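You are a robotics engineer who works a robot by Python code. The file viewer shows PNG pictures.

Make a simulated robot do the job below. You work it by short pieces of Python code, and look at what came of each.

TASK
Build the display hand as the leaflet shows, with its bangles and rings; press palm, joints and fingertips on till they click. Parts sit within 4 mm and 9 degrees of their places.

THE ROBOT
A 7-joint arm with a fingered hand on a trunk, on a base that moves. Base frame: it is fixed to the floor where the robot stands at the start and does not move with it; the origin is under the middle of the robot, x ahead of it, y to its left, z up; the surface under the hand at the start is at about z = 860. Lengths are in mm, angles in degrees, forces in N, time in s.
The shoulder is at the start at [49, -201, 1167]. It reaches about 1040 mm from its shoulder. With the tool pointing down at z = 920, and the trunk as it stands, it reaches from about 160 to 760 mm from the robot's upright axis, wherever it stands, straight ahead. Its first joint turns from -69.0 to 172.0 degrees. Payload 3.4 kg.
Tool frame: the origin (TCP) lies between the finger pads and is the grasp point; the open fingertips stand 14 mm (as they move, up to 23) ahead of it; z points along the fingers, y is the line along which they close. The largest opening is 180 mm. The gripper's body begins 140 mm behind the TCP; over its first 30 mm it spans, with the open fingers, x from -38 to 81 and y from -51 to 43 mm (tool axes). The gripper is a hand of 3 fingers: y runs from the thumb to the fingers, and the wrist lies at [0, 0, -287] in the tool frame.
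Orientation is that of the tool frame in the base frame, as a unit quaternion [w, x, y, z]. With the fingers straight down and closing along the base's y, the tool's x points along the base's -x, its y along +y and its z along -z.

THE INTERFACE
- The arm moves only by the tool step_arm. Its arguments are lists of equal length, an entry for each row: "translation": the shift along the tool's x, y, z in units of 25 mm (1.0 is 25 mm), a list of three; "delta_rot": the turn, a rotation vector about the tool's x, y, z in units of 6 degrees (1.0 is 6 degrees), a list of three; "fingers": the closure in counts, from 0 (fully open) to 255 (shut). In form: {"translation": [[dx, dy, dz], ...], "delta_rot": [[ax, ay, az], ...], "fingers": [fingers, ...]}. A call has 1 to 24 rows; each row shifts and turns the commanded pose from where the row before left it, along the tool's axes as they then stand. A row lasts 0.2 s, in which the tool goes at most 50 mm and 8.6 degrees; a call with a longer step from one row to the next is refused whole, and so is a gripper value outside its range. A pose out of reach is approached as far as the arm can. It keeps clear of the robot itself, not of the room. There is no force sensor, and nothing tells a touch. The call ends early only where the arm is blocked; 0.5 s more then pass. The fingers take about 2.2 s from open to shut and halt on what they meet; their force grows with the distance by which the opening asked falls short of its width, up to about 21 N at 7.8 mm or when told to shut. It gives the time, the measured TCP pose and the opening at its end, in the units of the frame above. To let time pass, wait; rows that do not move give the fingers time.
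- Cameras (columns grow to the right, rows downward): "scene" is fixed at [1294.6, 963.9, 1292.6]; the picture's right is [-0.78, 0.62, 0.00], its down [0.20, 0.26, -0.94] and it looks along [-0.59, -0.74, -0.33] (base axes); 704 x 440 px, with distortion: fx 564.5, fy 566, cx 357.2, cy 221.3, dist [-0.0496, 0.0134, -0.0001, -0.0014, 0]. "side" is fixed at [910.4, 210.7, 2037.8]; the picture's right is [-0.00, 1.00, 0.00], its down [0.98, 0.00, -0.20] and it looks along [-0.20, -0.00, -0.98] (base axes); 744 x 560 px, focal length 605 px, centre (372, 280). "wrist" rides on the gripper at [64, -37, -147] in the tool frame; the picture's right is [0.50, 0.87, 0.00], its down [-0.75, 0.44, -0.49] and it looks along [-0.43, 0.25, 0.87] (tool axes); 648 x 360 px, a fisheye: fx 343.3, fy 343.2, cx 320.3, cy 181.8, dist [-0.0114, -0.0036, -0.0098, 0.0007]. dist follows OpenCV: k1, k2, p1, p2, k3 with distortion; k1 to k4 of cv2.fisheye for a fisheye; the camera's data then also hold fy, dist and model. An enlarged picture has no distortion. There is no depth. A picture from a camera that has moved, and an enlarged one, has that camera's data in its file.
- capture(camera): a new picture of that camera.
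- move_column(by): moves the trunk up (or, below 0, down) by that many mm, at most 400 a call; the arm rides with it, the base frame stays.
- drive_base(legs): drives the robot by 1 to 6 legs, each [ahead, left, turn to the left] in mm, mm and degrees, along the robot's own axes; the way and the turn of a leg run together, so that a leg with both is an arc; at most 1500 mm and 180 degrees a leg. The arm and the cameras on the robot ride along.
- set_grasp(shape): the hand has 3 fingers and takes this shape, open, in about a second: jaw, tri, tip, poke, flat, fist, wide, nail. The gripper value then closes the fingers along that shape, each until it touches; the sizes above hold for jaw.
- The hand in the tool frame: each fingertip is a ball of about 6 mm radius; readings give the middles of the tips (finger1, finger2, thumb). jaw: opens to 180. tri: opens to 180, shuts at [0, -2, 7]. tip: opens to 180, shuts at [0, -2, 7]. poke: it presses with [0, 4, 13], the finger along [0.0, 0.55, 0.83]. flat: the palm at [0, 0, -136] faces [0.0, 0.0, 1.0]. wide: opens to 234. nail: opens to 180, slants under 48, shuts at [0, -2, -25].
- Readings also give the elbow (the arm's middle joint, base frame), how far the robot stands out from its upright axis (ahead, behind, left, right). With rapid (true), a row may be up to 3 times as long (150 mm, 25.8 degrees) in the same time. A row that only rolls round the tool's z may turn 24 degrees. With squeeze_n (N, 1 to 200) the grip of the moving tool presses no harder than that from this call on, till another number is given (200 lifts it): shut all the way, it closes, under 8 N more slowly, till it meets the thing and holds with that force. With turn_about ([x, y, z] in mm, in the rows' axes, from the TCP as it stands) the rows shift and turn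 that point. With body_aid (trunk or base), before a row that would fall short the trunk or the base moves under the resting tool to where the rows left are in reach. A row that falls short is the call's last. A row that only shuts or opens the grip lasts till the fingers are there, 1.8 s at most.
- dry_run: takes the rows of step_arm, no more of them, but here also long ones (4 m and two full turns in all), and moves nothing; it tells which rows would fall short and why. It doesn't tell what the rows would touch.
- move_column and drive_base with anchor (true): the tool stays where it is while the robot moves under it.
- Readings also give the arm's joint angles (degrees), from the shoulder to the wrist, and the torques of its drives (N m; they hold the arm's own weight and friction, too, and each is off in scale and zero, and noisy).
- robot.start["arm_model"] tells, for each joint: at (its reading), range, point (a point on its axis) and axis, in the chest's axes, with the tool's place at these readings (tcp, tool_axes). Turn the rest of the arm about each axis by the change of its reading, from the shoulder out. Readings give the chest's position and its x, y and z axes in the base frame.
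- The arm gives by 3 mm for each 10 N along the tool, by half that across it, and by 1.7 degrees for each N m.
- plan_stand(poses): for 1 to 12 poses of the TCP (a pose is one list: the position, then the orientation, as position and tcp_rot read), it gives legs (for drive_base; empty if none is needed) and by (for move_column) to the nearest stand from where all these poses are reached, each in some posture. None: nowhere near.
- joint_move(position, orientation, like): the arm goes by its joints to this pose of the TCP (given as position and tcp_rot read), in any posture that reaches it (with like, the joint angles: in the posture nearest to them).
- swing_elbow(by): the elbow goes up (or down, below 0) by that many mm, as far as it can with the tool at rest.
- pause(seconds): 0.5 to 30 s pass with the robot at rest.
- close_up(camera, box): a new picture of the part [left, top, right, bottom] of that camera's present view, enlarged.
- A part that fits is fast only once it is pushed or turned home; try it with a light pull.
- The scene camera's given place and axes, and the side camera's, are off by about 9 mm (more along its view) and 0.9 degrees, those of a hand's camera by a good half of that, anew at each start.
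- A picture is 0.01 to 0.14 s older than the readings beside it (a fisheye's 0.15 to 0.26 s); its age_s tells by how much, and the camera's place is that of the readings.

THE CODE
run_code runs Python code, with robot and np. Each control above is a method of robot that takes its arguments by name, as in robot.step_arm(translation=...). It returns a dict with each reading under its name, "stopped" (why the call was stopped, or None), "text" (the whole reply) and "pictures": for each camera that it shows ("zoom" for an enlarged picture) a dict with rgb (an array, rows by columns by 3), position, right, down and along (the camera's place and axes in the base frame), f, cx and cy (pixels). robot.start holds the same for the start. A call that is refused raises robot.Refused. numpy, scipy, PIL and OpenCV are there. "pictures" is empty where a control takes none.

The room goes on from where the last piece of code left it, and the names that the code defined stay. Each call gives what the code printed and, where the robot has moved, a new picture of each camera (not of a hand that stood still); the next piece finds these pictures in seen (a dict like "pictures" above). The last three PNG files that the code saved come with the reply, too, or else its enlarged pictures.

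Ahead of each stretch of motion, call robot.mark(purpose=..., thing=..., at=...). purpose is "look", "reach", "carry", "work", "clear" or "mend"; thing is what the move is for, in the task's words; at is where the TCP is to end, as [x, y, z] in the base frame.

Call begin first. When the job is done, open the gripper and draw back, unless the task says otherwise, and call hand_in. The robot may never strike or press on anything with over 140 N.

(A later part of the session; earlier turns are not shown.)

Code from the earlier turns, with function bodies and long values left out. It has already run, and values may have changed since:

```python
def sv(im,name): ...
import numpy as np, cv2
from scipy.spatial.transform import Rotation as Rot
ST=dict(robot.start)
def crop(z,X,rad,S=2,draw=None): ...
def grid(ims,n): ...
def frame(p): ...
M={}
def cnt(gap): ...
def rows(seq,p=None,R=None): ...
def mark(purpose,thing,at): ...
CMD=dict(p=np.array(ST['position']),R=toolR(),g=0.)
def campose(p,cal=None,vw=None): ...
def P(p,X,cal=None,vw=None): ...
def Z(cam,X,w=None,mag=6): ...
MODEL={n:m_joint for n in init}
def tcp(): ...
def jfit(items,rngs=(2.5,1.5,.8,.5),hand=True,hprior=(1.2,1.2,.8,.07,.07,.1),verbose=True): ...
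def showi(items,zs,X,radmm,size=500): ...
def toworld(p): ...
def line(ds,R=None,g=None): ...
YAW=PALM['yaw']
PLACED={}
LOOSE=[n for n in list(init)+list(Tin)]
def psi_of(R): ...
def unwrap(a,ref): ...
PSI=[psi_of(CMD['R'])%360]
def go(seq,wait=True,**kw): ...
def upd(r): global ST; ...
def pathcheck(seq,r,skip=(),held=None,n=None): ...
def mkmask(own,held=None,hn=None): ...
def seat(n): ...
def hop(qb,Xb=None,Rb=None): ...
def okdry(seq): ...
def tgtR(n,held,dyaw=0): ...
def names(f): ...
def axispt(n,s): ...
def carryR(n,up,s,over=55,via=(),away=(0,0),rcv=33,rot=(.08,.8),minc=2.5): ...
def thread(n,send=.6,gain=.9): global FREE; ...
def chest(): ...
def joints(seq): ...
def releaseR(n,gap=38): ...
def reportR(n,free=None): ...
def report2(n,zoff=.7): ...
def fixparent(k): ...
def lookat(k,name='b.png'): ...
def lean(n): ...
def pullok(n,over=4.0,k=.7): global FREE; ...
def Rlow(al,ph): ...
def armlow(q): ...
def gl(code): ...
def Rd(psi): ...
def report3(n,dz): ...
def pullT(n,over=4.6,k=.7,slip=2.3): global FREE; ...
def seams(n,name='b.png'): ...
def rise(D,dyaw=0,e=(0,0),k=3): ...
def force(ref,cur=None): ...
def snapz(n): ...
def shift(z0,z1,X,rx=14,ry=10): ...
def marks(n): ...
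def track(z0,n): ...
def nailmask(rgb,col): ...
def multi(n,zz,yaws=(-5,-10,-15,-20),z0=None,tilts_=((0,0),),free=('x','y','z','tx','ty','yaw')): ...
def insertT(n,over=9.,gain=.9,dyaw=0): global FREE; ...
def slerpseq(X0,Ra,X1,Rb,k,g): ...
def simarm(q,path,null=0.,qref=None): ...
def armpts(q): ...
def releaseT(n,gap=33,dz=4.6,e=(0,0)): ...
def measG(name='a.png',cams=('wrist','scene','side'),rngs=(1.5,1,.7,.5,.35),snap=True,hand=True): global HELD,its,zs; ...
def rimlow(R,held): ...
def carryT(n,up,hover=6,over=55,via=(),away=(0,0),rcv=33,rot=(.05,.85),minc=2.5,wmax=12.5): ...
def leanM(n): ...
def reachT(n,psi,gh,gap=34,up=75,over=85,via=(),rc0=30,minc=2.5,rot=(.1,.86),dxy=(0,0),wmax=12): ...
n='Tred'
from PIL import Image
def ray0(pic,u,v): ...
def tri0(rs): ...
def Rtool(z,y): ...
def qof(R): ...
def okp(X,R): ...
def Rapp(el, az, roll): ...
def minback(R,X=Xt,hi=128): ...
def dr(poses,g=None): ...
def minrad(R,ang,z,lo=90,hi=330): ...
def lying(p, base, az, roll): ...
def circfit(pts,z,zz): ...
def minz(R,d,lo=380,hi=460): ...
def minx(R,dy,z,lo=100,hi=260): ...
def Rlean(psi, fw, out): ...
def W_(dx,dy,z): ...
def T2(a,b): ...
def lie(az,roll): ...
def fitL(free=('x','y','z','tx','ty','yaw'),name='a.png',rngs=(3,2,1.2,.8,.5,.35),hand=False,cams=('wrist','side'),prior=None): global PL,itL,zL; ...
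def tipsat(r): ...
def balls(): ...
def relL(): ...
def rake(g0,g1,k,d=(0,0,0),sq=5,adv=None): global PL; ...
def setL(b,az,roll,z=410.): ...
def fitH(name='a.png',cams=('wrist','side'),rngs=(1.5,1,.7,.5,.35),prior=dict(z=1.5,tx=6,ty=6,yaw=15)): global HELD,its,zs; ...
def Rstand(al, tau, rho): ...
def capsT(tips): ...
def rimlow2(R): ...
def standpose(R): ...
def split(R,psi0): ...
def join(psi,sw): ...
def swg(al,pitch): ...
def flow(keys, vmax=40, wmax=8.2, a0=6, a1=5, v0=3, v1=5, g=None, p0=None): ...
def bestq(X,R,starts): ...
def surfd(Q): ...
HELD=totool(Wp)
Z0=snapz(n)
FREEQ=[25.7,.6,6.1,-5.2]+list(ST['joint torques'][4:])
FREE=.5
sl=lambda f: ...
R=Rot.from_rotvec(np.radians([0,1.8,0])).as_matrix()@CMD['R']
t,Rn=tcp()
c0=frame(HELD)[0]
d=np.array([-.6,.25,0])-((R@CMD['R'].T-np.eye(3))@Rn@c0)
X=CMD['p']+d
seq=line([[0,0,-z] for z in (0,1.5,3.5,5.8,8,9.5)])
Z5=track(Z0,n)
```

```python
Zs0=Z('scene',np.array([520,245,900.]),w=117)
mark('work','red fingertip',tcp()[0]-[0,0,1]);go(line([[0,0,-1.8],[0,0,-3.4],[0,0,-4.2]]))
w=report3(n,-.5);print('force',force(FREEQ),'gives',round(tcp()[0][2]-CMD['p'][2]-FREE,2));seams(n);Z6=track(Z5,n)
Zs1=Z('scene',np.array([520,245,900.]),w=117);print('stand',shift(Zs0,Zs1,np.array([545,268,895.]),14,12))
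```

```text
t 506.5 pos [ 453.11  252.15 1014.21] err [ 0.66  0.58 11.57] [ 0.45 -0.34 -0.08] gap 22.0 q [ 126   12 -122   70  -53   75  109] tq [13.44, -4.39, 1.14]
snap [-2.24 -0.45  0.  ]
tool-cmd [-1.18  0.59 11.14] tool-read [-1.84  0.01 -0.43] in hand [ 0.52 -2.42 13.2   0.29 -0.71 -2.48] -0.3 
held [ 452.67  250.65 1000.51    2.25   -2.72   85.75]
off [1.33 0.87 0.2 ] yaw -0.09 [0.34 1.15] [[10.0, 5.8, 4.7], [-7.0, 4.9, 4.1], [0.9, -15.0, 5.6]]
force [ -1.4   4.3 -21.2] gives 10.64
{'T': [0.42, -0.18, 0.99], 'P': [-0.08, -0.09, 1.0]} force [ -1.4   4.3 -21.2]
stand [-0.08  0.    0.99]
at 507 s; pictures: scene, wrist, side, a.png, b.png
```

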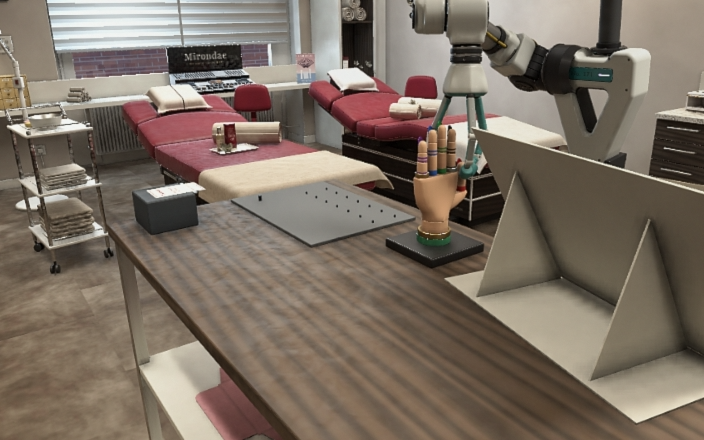

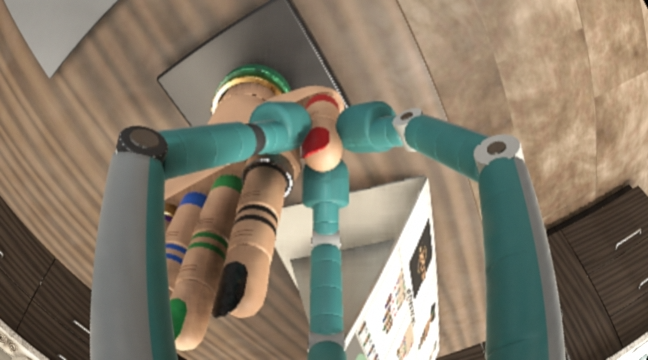

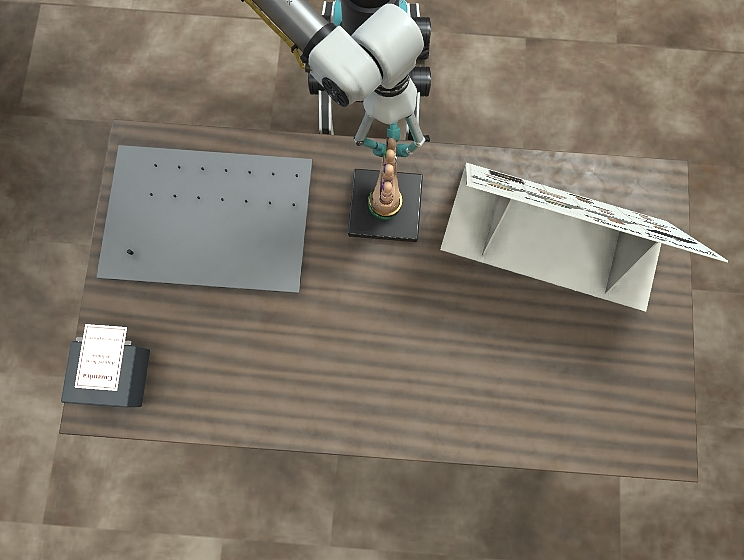

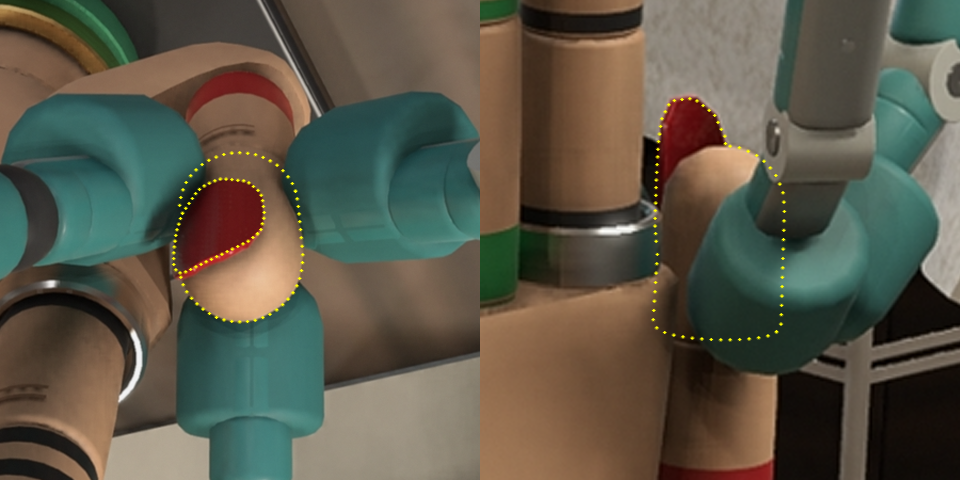

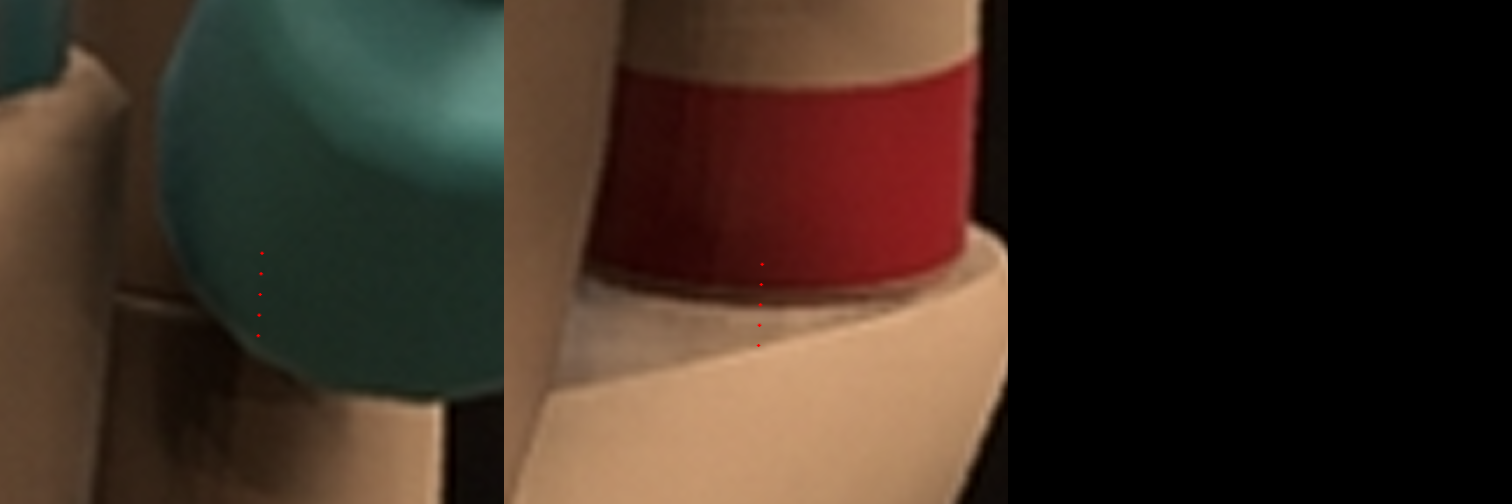

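```python
Z0=snapz(n);rise(13.2,e=(0,-.4),k=5);Z1=track(Z0,n);print('tool-cmd',tcp()[0]-CMD['p'],ST['fingertips'],ST['joint torques']);seams(n)
```

```text
t 508.4 pos [ 452.41  251.39 1017.04] err [-0.05  0.22  1.2 ] [0.18 0.02 0.11] gap 21.1 q [ 126   12 -121   70  -53   76  109] tq [24.81, -0.24, 7.08]
{'T': [-0.42, 0.26, 1.0], 'P': [0.08, 0.17, 0.99]} force [-1.9  1.7 -0.8]
tool-cmd [-0.05  0.22  1.2 ] [[9.6, 6.5, 5.7], [-8.5, 5.4, 4.5], [-0.3, -14.2, 4.8]] [24.81, -0.24, 7.08, -3.89, 1.02, 0.11, 0.03]
at 508 s; pictures: scene, wrist, side, b.png
```

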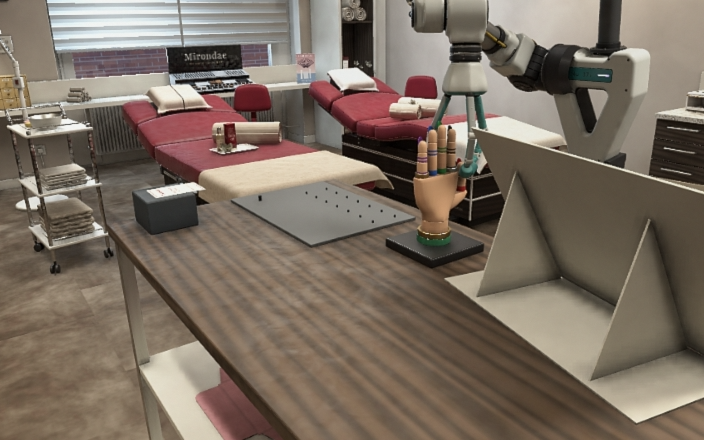

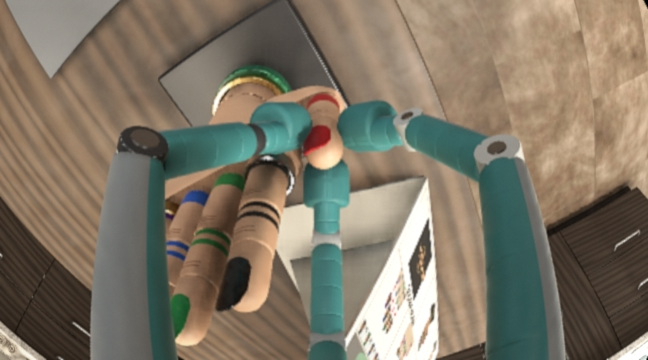

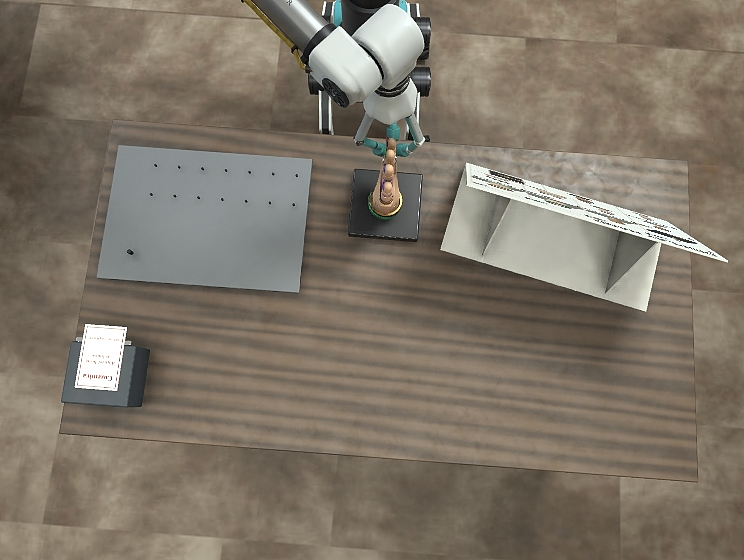

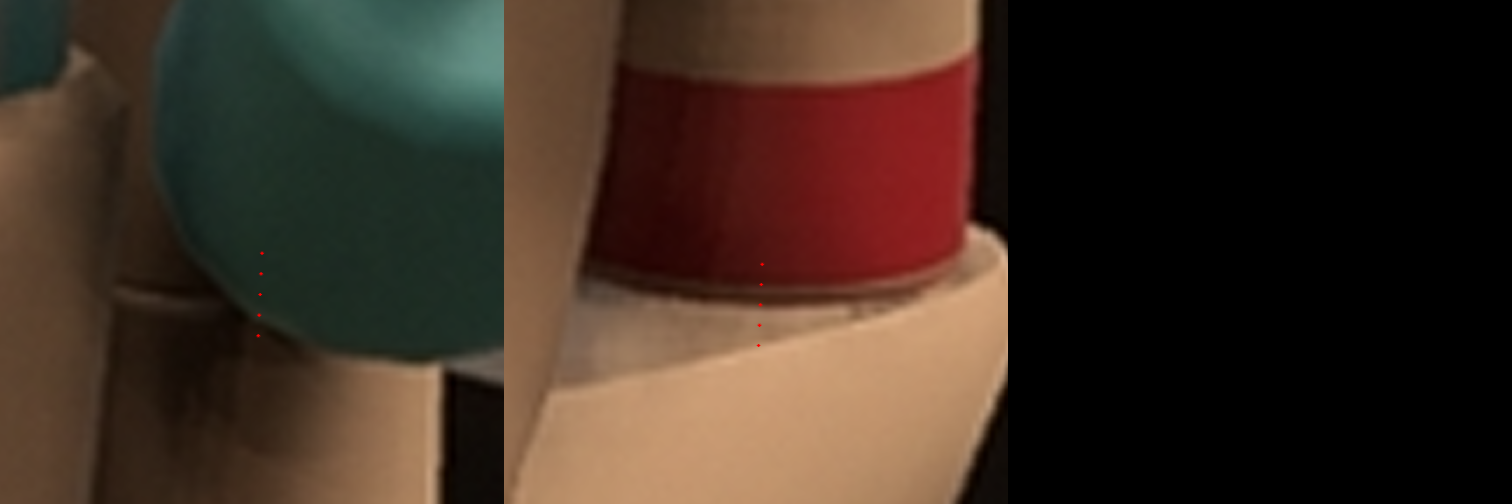

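```python
FREEQ=[24.6,-.3,6.6,-4.3]+list(FREEQ[4:])
rise(2.3,k=2);Z1=track(Z0,n);print('tool-cmd',tcp()[0]-CMD['p'],ST['fingertips'],ST['joint torques']);seams(n)
```

```text
t 509.5 pos [ 452.56  251.18 1018.61] err [0.1  0.01 0.47] [ 0.19  0.11 -0.08] gap 21.0 q [ 126   12 -121   70  -53   76  109] tq [27.6, 0.55, 8.37]
{'T': [-0.17, 0.44, 0.99], 'P': [0.0, 0.35, 0.99]} force [-0.9 -0.3  5.5]
tool-cmd [0.1  0.01 0.47] [[10.7, 7.1, 5.4], [-8.2, 6.0, 4.6], [-0.3, -14.2, 4.8]] [27.6, 0.55, 8.37, -4.96, 1.19, 0.04, 0.01]
at 510 s; pictures: scene, wrist, side, b.png
```

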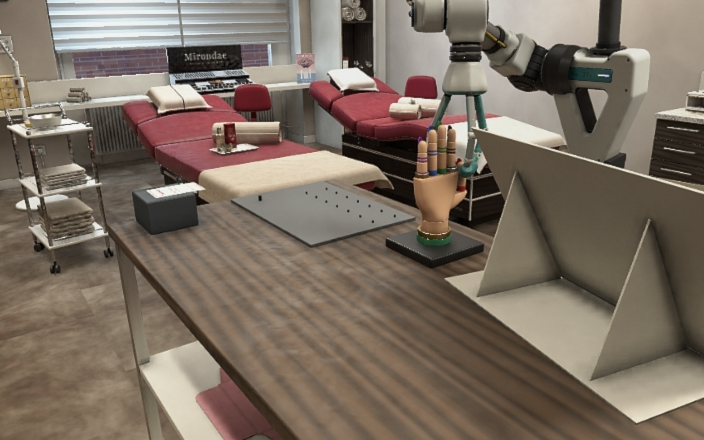

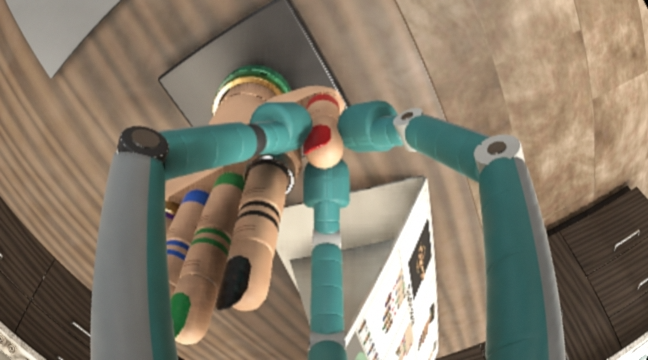

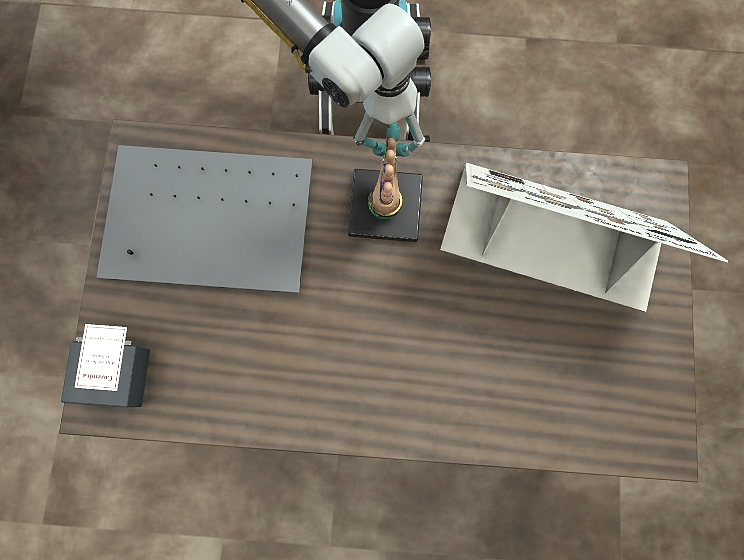

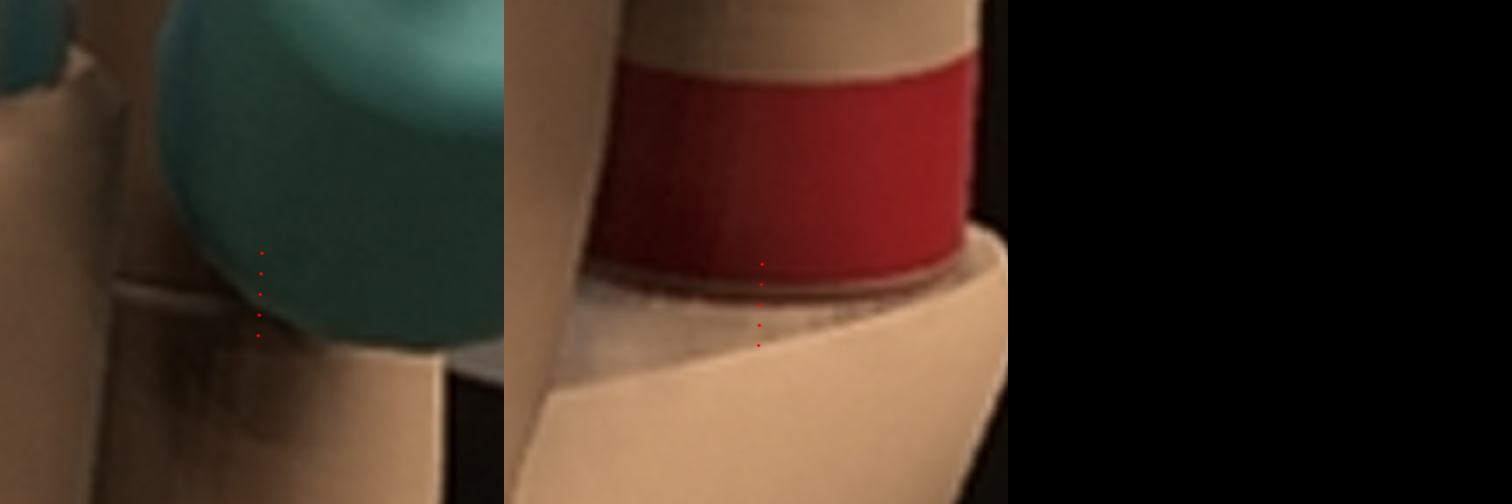

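```python
X=CMD['p'].copy();R=CMD['R'];w=toworld(HELD);t=tcp()[0];s=seat(n)
Wp=dict(M[n]);Wp.update(x=s[0]+.3,y=s[1],z=s[2],tx=0,ty=0,yaw=YAW);Wp.pop('R0',None);PLACED[n]=Wp;LOOSE[:]=[]
mark('work','red fingertip',t-[0,0,3]);go([(X-[0,0,z],R,255.) for z in (3,6,8,8)],wait=False)
X1=X-[0,0,2.8];d=np.array([-.3,-1.2,0])
seq=[(X1,R,255.),(X1,R,cnt(21)),(X1+d*.4,R,cnt(25)),(X1+d,R,cnt(29)),(X1+d+[0,0,2],R,cnt(32))]
pathcheck([(q_[0]+[-1.5,0,.8],q_[1],q_[2]) for q_ in seq[2:]],None,[n])
mark('clear','red fingertip',t+[0,0,2]);go(seq)
seams(n);print(track(Z0,n) is None)
```

```text
t 510.7 pos [ 453.38  251.46 1016.39] err [0.93 0.29 6.25] [ 0.41 -0.1  -0.17] gap 21.4 q [ 126   12 -121   70  -53   76  109] tq [20.35, -1.65, 4.58]
path clearance {'Pblack': (9.6, 5.2), 'Pred': (-0.5, -1.5), 'Rsilver': (6.4, 2.0)} (99, None)
t 513.0 pos [ 452.07  250.06 1018.55] err [-0.08  0.09  1.21] [ 0.26  0.11 -0.09] gap 32.8 q [ 126   12 -121   70  -53   76  109] tq [24.89, 0.37, 6.51]
{'T': [-0.34, 0.44, 0.99], 'P': [2.44, 0.26, 0.98]} force [ 0.7 -0.6  0.5]
False
at 513 s; pictures: scene, wrist, side, b.png
```

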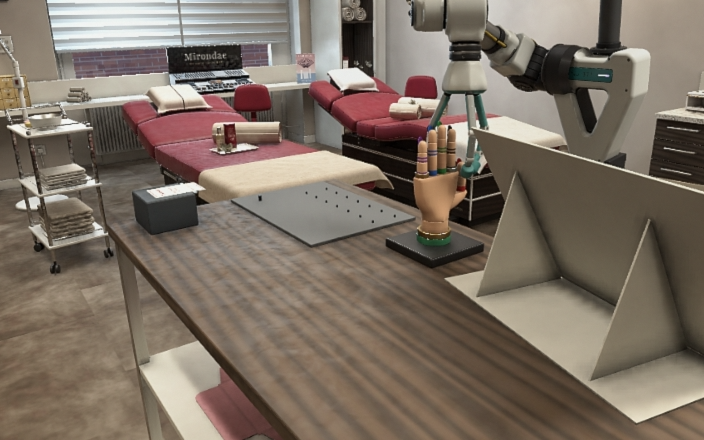

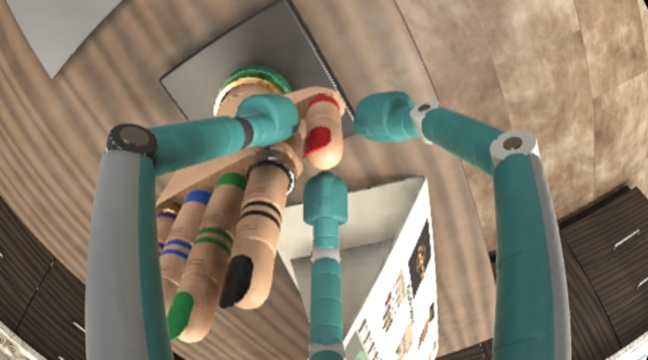

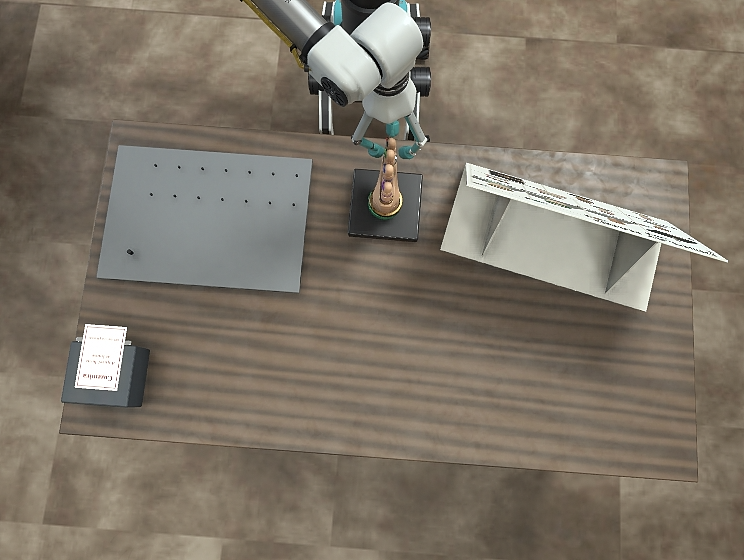

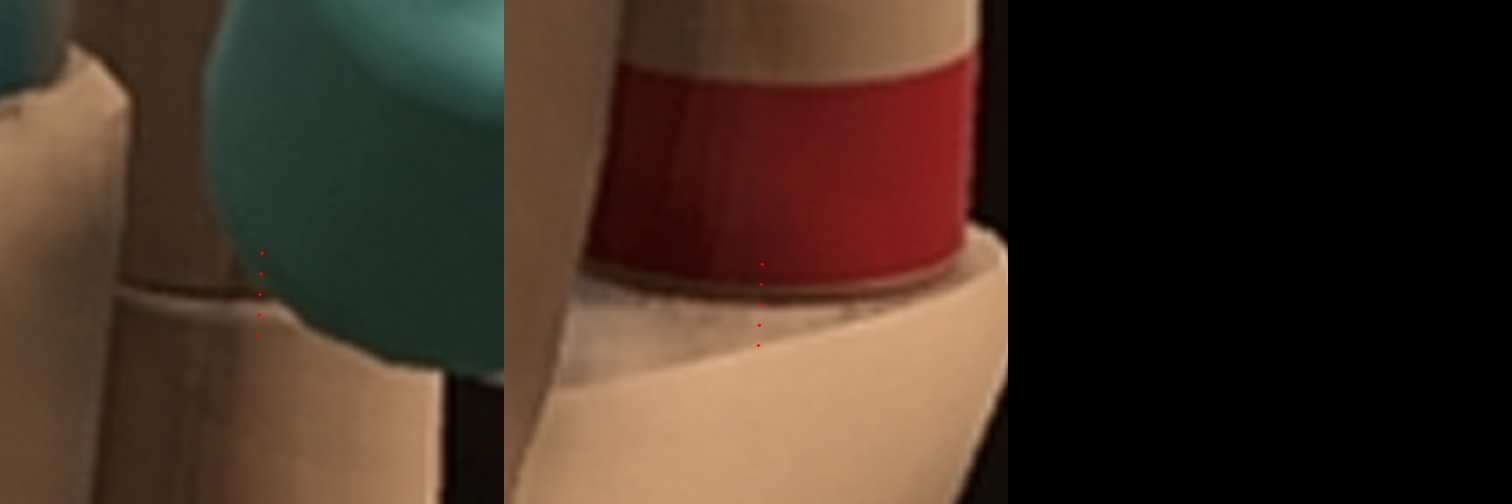

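```python
za=Z('scene',np.array([520,244,1065.]),w=117)
u=P(za,np.array([[518,244,1060.]]))[0];print(u,za['rgb'].shape)
im=Image.fromarray(za['rgb']);im.crop((int(u[0]-170),0,int(u[0]+170),442)).resize((1190,1547),Image.LANCZOS).save('s0.png')
zb=Z('wrist',np.array([505,245,1050.]),w=190);Image.fromarray(zb['rgb']).resize((1296,1296),Image.LANCZOS).save('s1.png')
zc_=Z('scene',np.array([518,244,935.]),w=117);Image.fromarray(zc_['rgb']).resize((1408,884),Image.LANCZOS).save('s2.png')
```

```text
[352.03 238.66] (442, 704, 3)
at 513 s; pictures: s0.png, s1.png, s2.png
```

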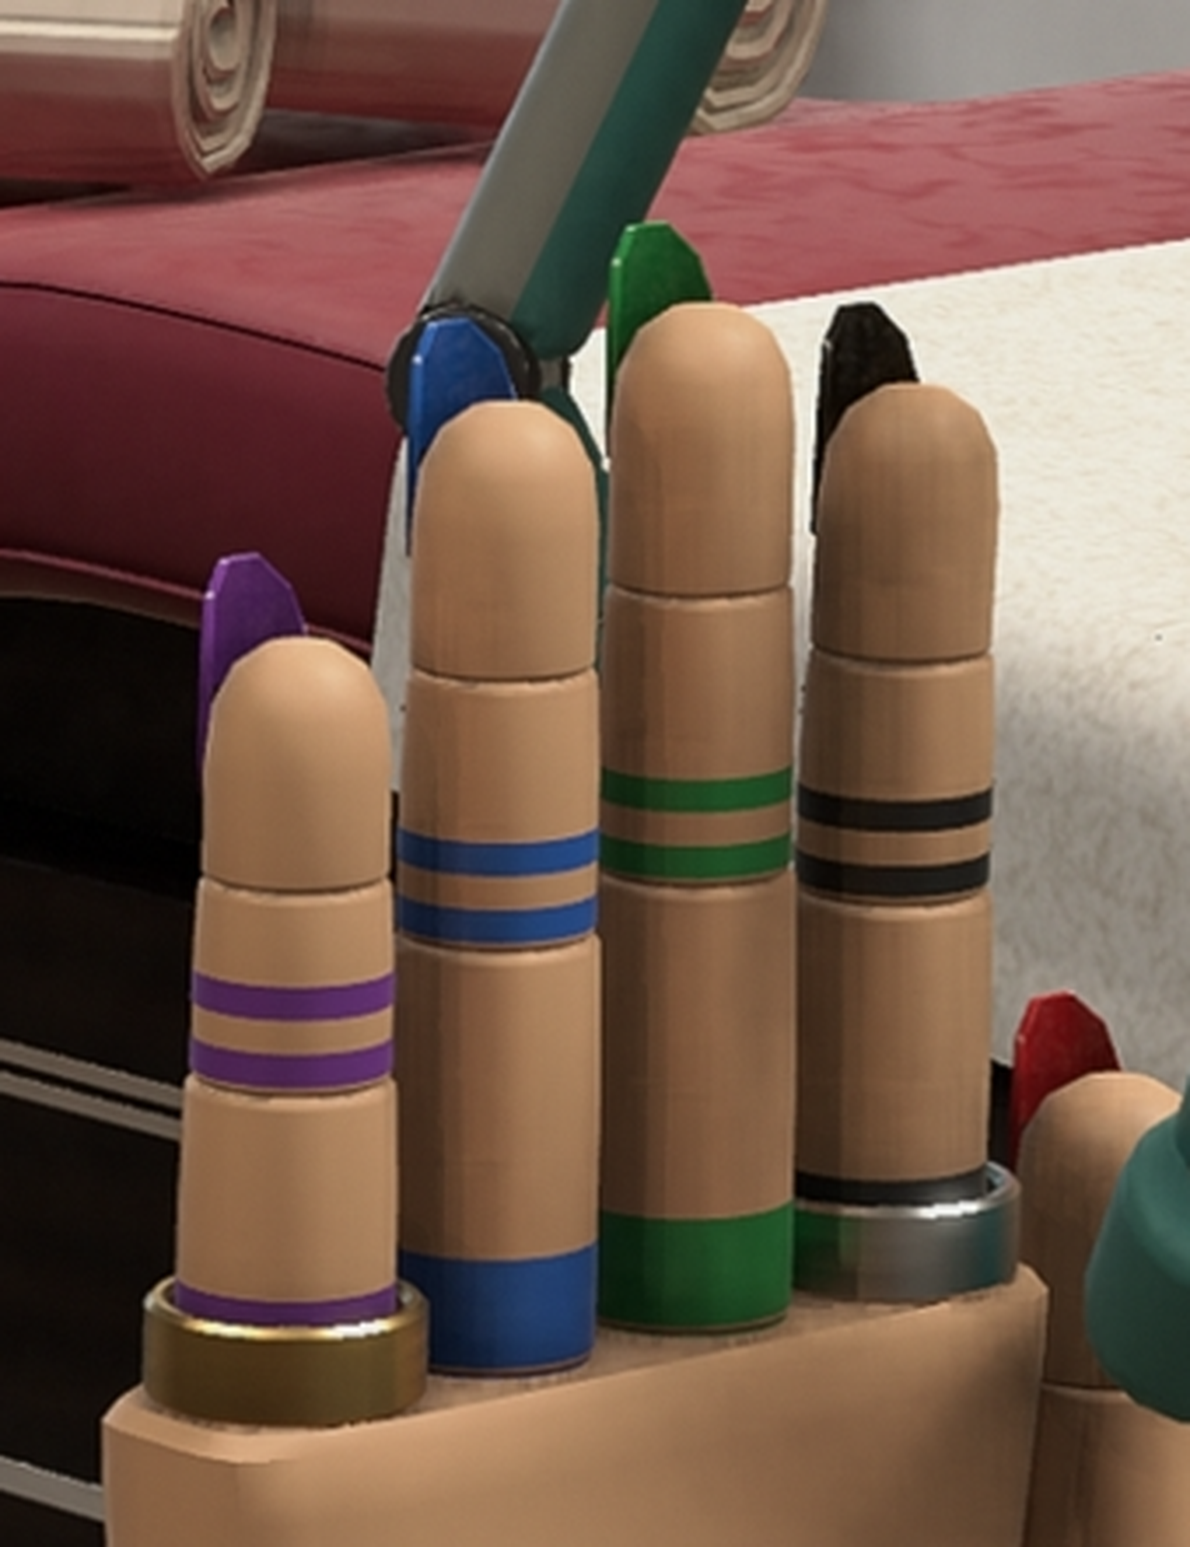

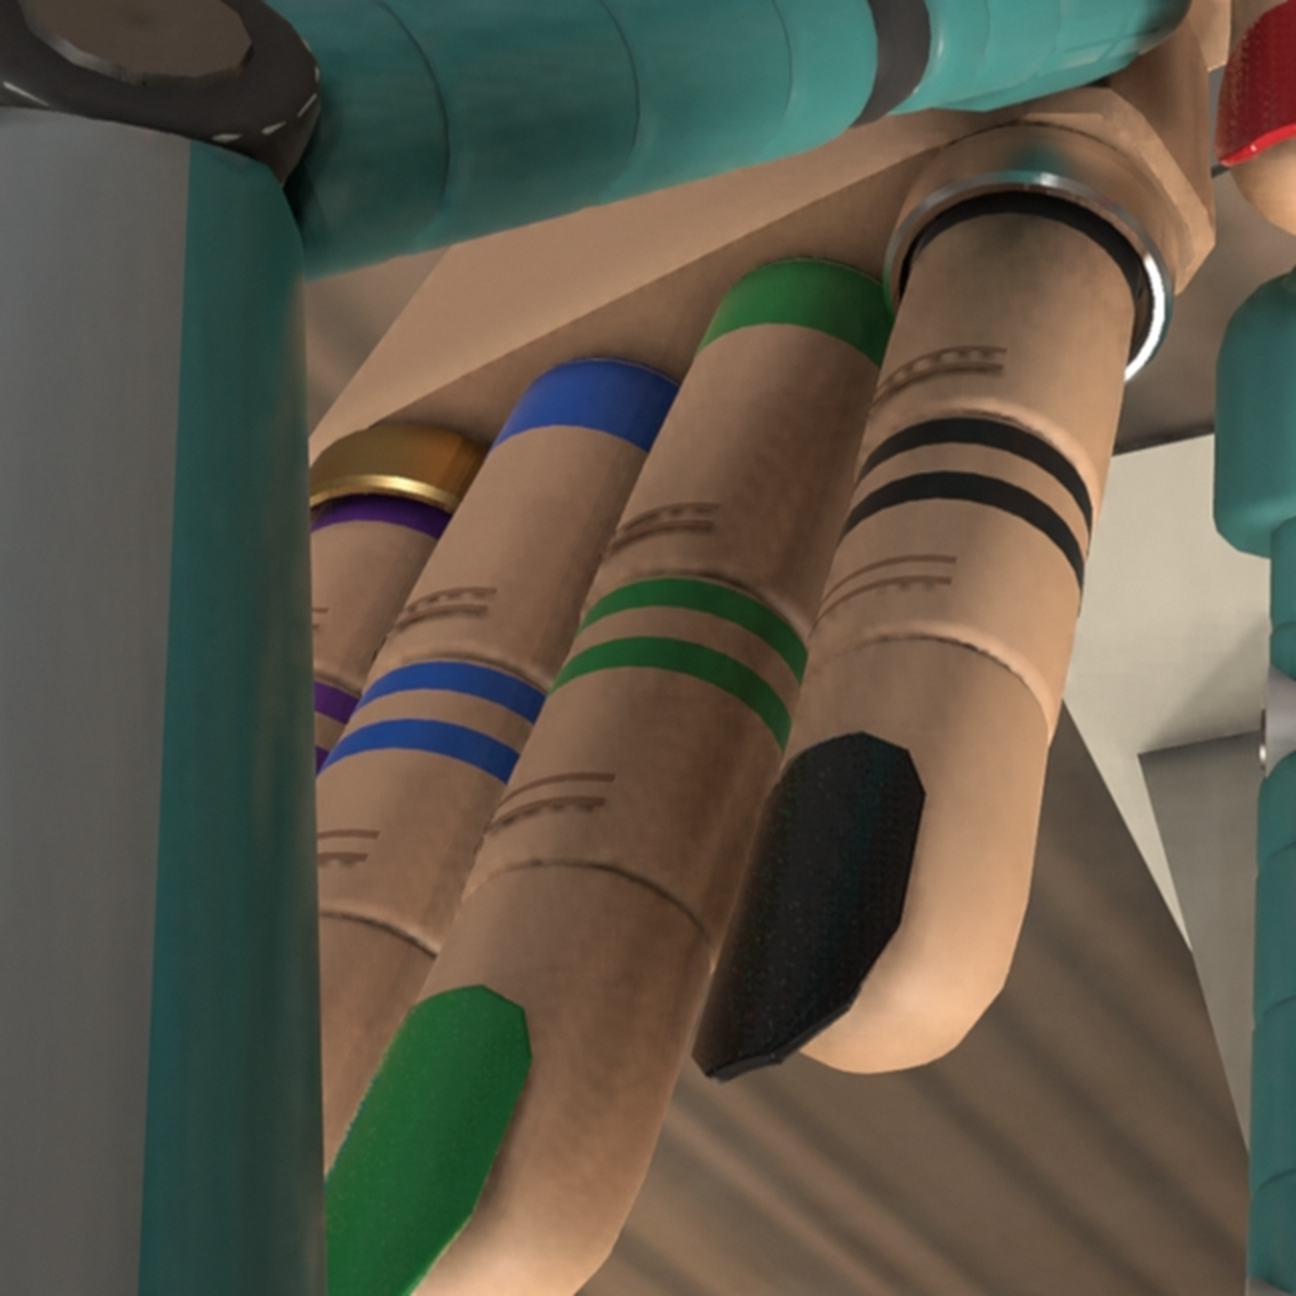

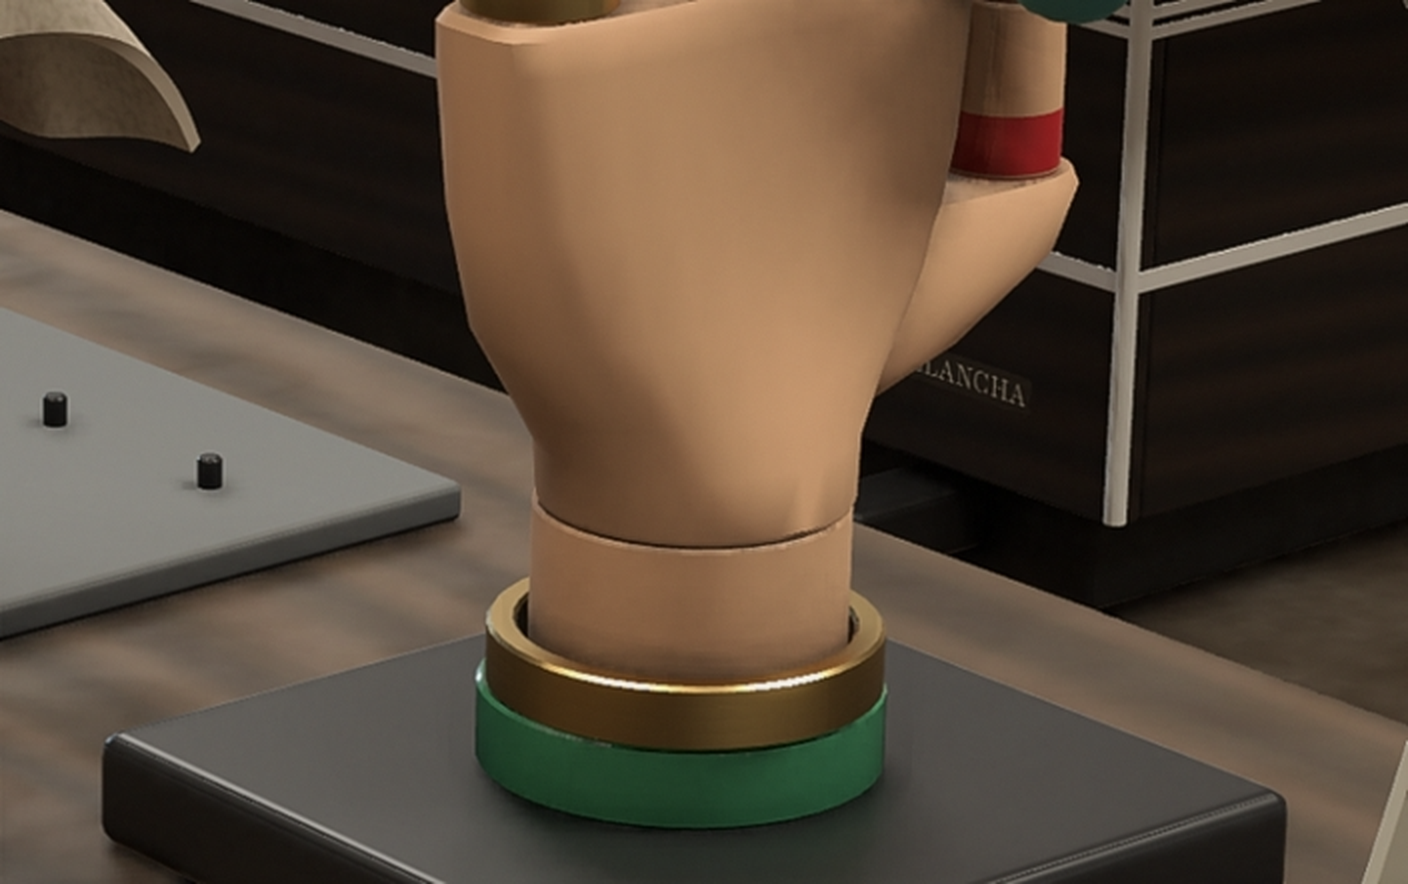

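```python
ps,sw=split(CMD['R'],PSI[0]);X=np.array([478,248,1146.])
keys=[(CMD['p']+[-1,0,32],ps,sw*.7),(np.array([436,250,1095.]),ps+4,sw*.2),(np.array([440,250,1136.]),ps+45,(0,0)),(X,176,(0,0))]
seq=flow(keys,vmax=36,wmax=14,a0=8,a1=7);rw=rows(seq);print(len(seq),np.linalg.norm(rw['delta_rot'],axis=1).max()*6)
a,b=pathcheck([(s[0]+[-1,0,.5],s[1],s[2]) for s in seq],None);assert min(v[0] for v in a.values())>3.5;okdry(seq)
mark('reach','black fingertip',X);go(seq,rapid=True,wait=False,squeeze_n=200);PSI[0]=176
r=robot.set_grasp(shape='poke');print(r['text']);r=robot.pause(seconds=.5);upd(r)
```

```text
17 13.77644555366393
path clearance {'Pblack': (10.0, 7.2), 'Pred': (10.7, 10.9), 'Rsilver': (6.8, 4.1), 'Tred': (5.9, 7.7), 'Mblack': (14.0, 10.7)} (99, None)
t 517.1 pos [ 477.67  247.07 1147.01] err [-0.33 -0.93  1.01] [ 0.22  0.12 -0.02] gap 32.8 q [ 124    4 -105   42  -62  103  -48] tq [26.28, 1.08, 5.29]
t: 518.7
position: [477.6, 248.4, 1145.9]
tcp_rot: [-0.002, 0.999, -0.035, 0.0]
finger_gap: 0.2
shape: poke
fingertips: [[11.9, 7.2, -40.7], [-12.6, 6.7, -44.5], [-0.2, 7.1, 6.8]]
joint angles: [124.0, 3.9, -104.7, 42.5, -61.7, 102.6, -48.2]
joint torques: [26.27, 0.83, 5.09, -3.32, 0.59, 0.15, -0.01]
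elbow: [226.4, 8.4, 1344.5]
trunk travel left (down, up): [-274.0, 268.0]
robot x, y, heading: [-163.8, 208.2, -0.7]
stands out: [738.0, 286.0, 253.0, 281.0]
chest position: [-131.6, 204.7, 1166.8]
chest axes: [[0.9949, -0.0059, -0.1005], [0.0062, 1.0, 0.002], [0.1005, -0.0026, 0.9949]]
t 519.2 pos [ 477.7   247.62 1146.26] err [-0.3  -0.38  0.26] [ 0.24  0.13 -0.07] gap 0.2 q [ 124    4 -105   42  -62  102  -48] tq [26.25, 1.29, 5.16]
at 519 s; pictures: scene, wrist, side
```

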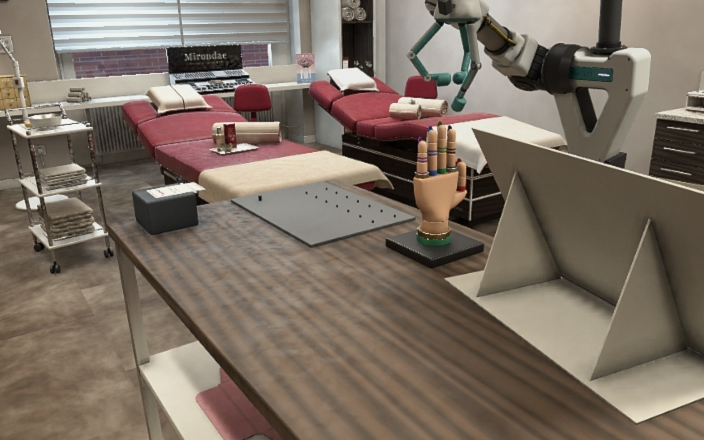

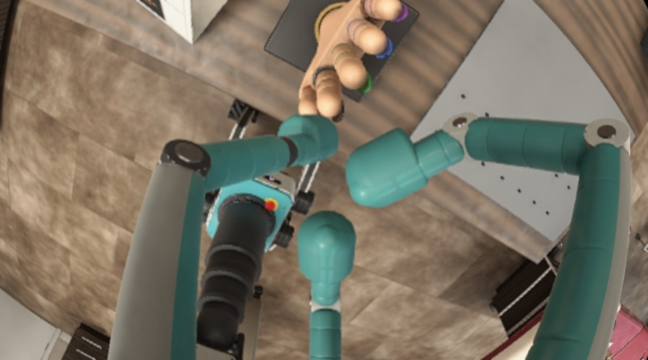

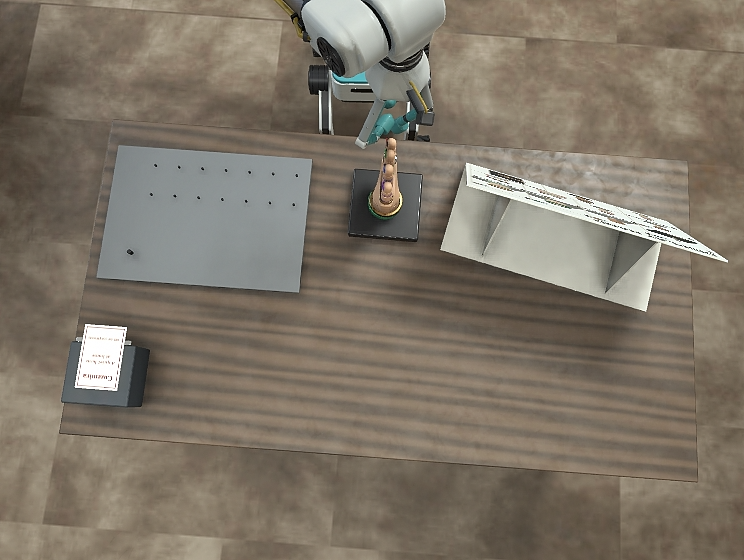

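```python
CMD['g']=0.
TN=['Tblack','Tgreen','Tblue','Tpurple']
c=np.array([518,244,1085.]);zz=[Z('scene',c),Z('side',c)];TP={}
for k in TN+['Tred']:
    z_=zz if k!='Tred' else [Z('scene',seat(k)+[0,0,15]),Z('side',seat(k)+[0,0,15])]
    it=jfit([dict(n=k,m=MODEL[k],p=dict(PLACED[k]),free=['x','y','z','tx','ty','yaw'],zs=z_,mask=mkmask(k),prior=dict(tx=2,ty=2,yaw=5))],rngs=(1.5,1,.6,.4),hand=False)[0]
    TP[k]=it['p'];c0,Rp=frame(it['p']);print('   top',c0+Rp[:,2]*it['p']['h'],'off',c0-seat(k))
zw_=Z('wrist',np.array([505,245,1095.]),w=170)
I=jfit([dict(n=k,m=MODEL[k],p=TP[k],free=[],zs=[zw_],mask=mkmask(k)) for k in TN],rngs=(2.5,1.5,1,.6,.4),hand=True,hprior=(3,3,.5,.05,.05,.1))
t,R=tcp();B=t+R@np.array(ST['fingertips'][2]);print('ball',B)
zc_=Z('scene',B+[0,0,-20]);zs_=Z('side',B+[0,0,-20]);zw2=Z('wrist',B,w=170)
def ballsil(z,B,r=6):
    o=campose(z)[0];d=(B-o)/np.linalg.norm(B-o);a=np.cross(d,[0,0,1.]);a/=np.linalg.norm(a);b=np.cross(d,a);th=np.linspace(0,2*np.pi,30);return B+r*(np.outer(np.cos(th),a)+np.outer(np.sin(th),b))
sv(grid([crop(z,B,90,3,draw=[(ballsil(z,B),(255,255,0))]) for z in (zw2,zc_,zs_)],3),'b.png')
sv(grid(showi(I,[zw_],np.array([505,245,1095.]),45,700),1),'a.png')
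def top(k): c0,Rp=frame(TP[k]);return c0+Rp[:,2]*TP[k]['h']
bo=R@np.array([0,7.1,6.8])
print(robot.dry_run(**rows([(top(k)+[0,0,dz]-bo,CMD['R'],0.) for k in TN for dz in (22,-8,22)]))['text'])
```

```text
Tblack {'x': 482.03, 'y': 247.61, 'z': 1073.15, 'tx': -0.98, 'ty': -0.93, 'yaw': 85.55} ['sc 66/74 0.10', 'si 69/89 0.08']
   top [ 481.65  248.01 1096.6 ] off [-0.07  0.41  0.47]
  Tgreen {'x': 506.32, 'y': 245.15, 'z': 1081.52, 'tx': 0.52, 'ty': 0.55, 'yaw': 86.04} ['sc 56/74 0.10', 'si 68/78 0.11']
   top [ 506.56  244.93 1106.64] off [-0.2   0.37  0.05]
  Tblue {'x': 529.86, 'y': 243.63, 'z': 1077.23, 'tx': 0.73, 'ty': -0.05, 'yaw': 86.32} ['sc 53/73 0.11', 'si 72/78 0.05']
   top [ 529.84  243.33 1100.47] off [-0.87  0.59 -0.01]
  Tpurple {'x': 553.7, 'y': 241.89, 'z': 1061.48, 'tx': 0.2, 'ty': -0.37, 'yaw': 84.58} ['sc 48/72 0.13', 'si 71/77 0.04']
   top [ 553.56  241.81 1082.53] off [-0.12  0.83 -0.01]
  Tred {'x': 452.1, 'y': 249.76, 'z': 1000.86, 'tx': -0.18, 'ty': -0.06, 'yaw': 87.05} ['sc 57/75 0.05', 'si 22/83 0.09']
   top [ 452.07  249.84 1028.42] off [ 0.75 -0.02  0.56]
tool [ 476.66  248.39 1146.18] -cmd [-1.34  0.39  0.18] [ 0.25  0.12 -0.1 ] -read [-1.04  0.77 -0.08  0.01 -0.01 -0.03]
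  Tblack {} ['wr 68/76 0.10']
  Tgreen {} ['wr 73/75 0.11']
  Tblue {} ['wr 64/73 0.12']
  Tpurple {} ['wr 62/73 0.08']
ball [ 476.05  248.57 1137.98]
would fall short: row 10 (row 10: joint 4 at its end (1 is at the shoulder); short by 15.0 mm and 0.0 degrees; another posture of the arm reaches the last pose; with body_aid the robot looks for a place from which the rows are in reach)
fingertips at the last pose, as now bent (base frame): [[567.0, 239.0, 1158.0], [540.0, 241.0, 1158.0], [554.0, 248.0, 1104.0]]
at 519 s; pictures: scene, wrist, side, b.png, a.png
```

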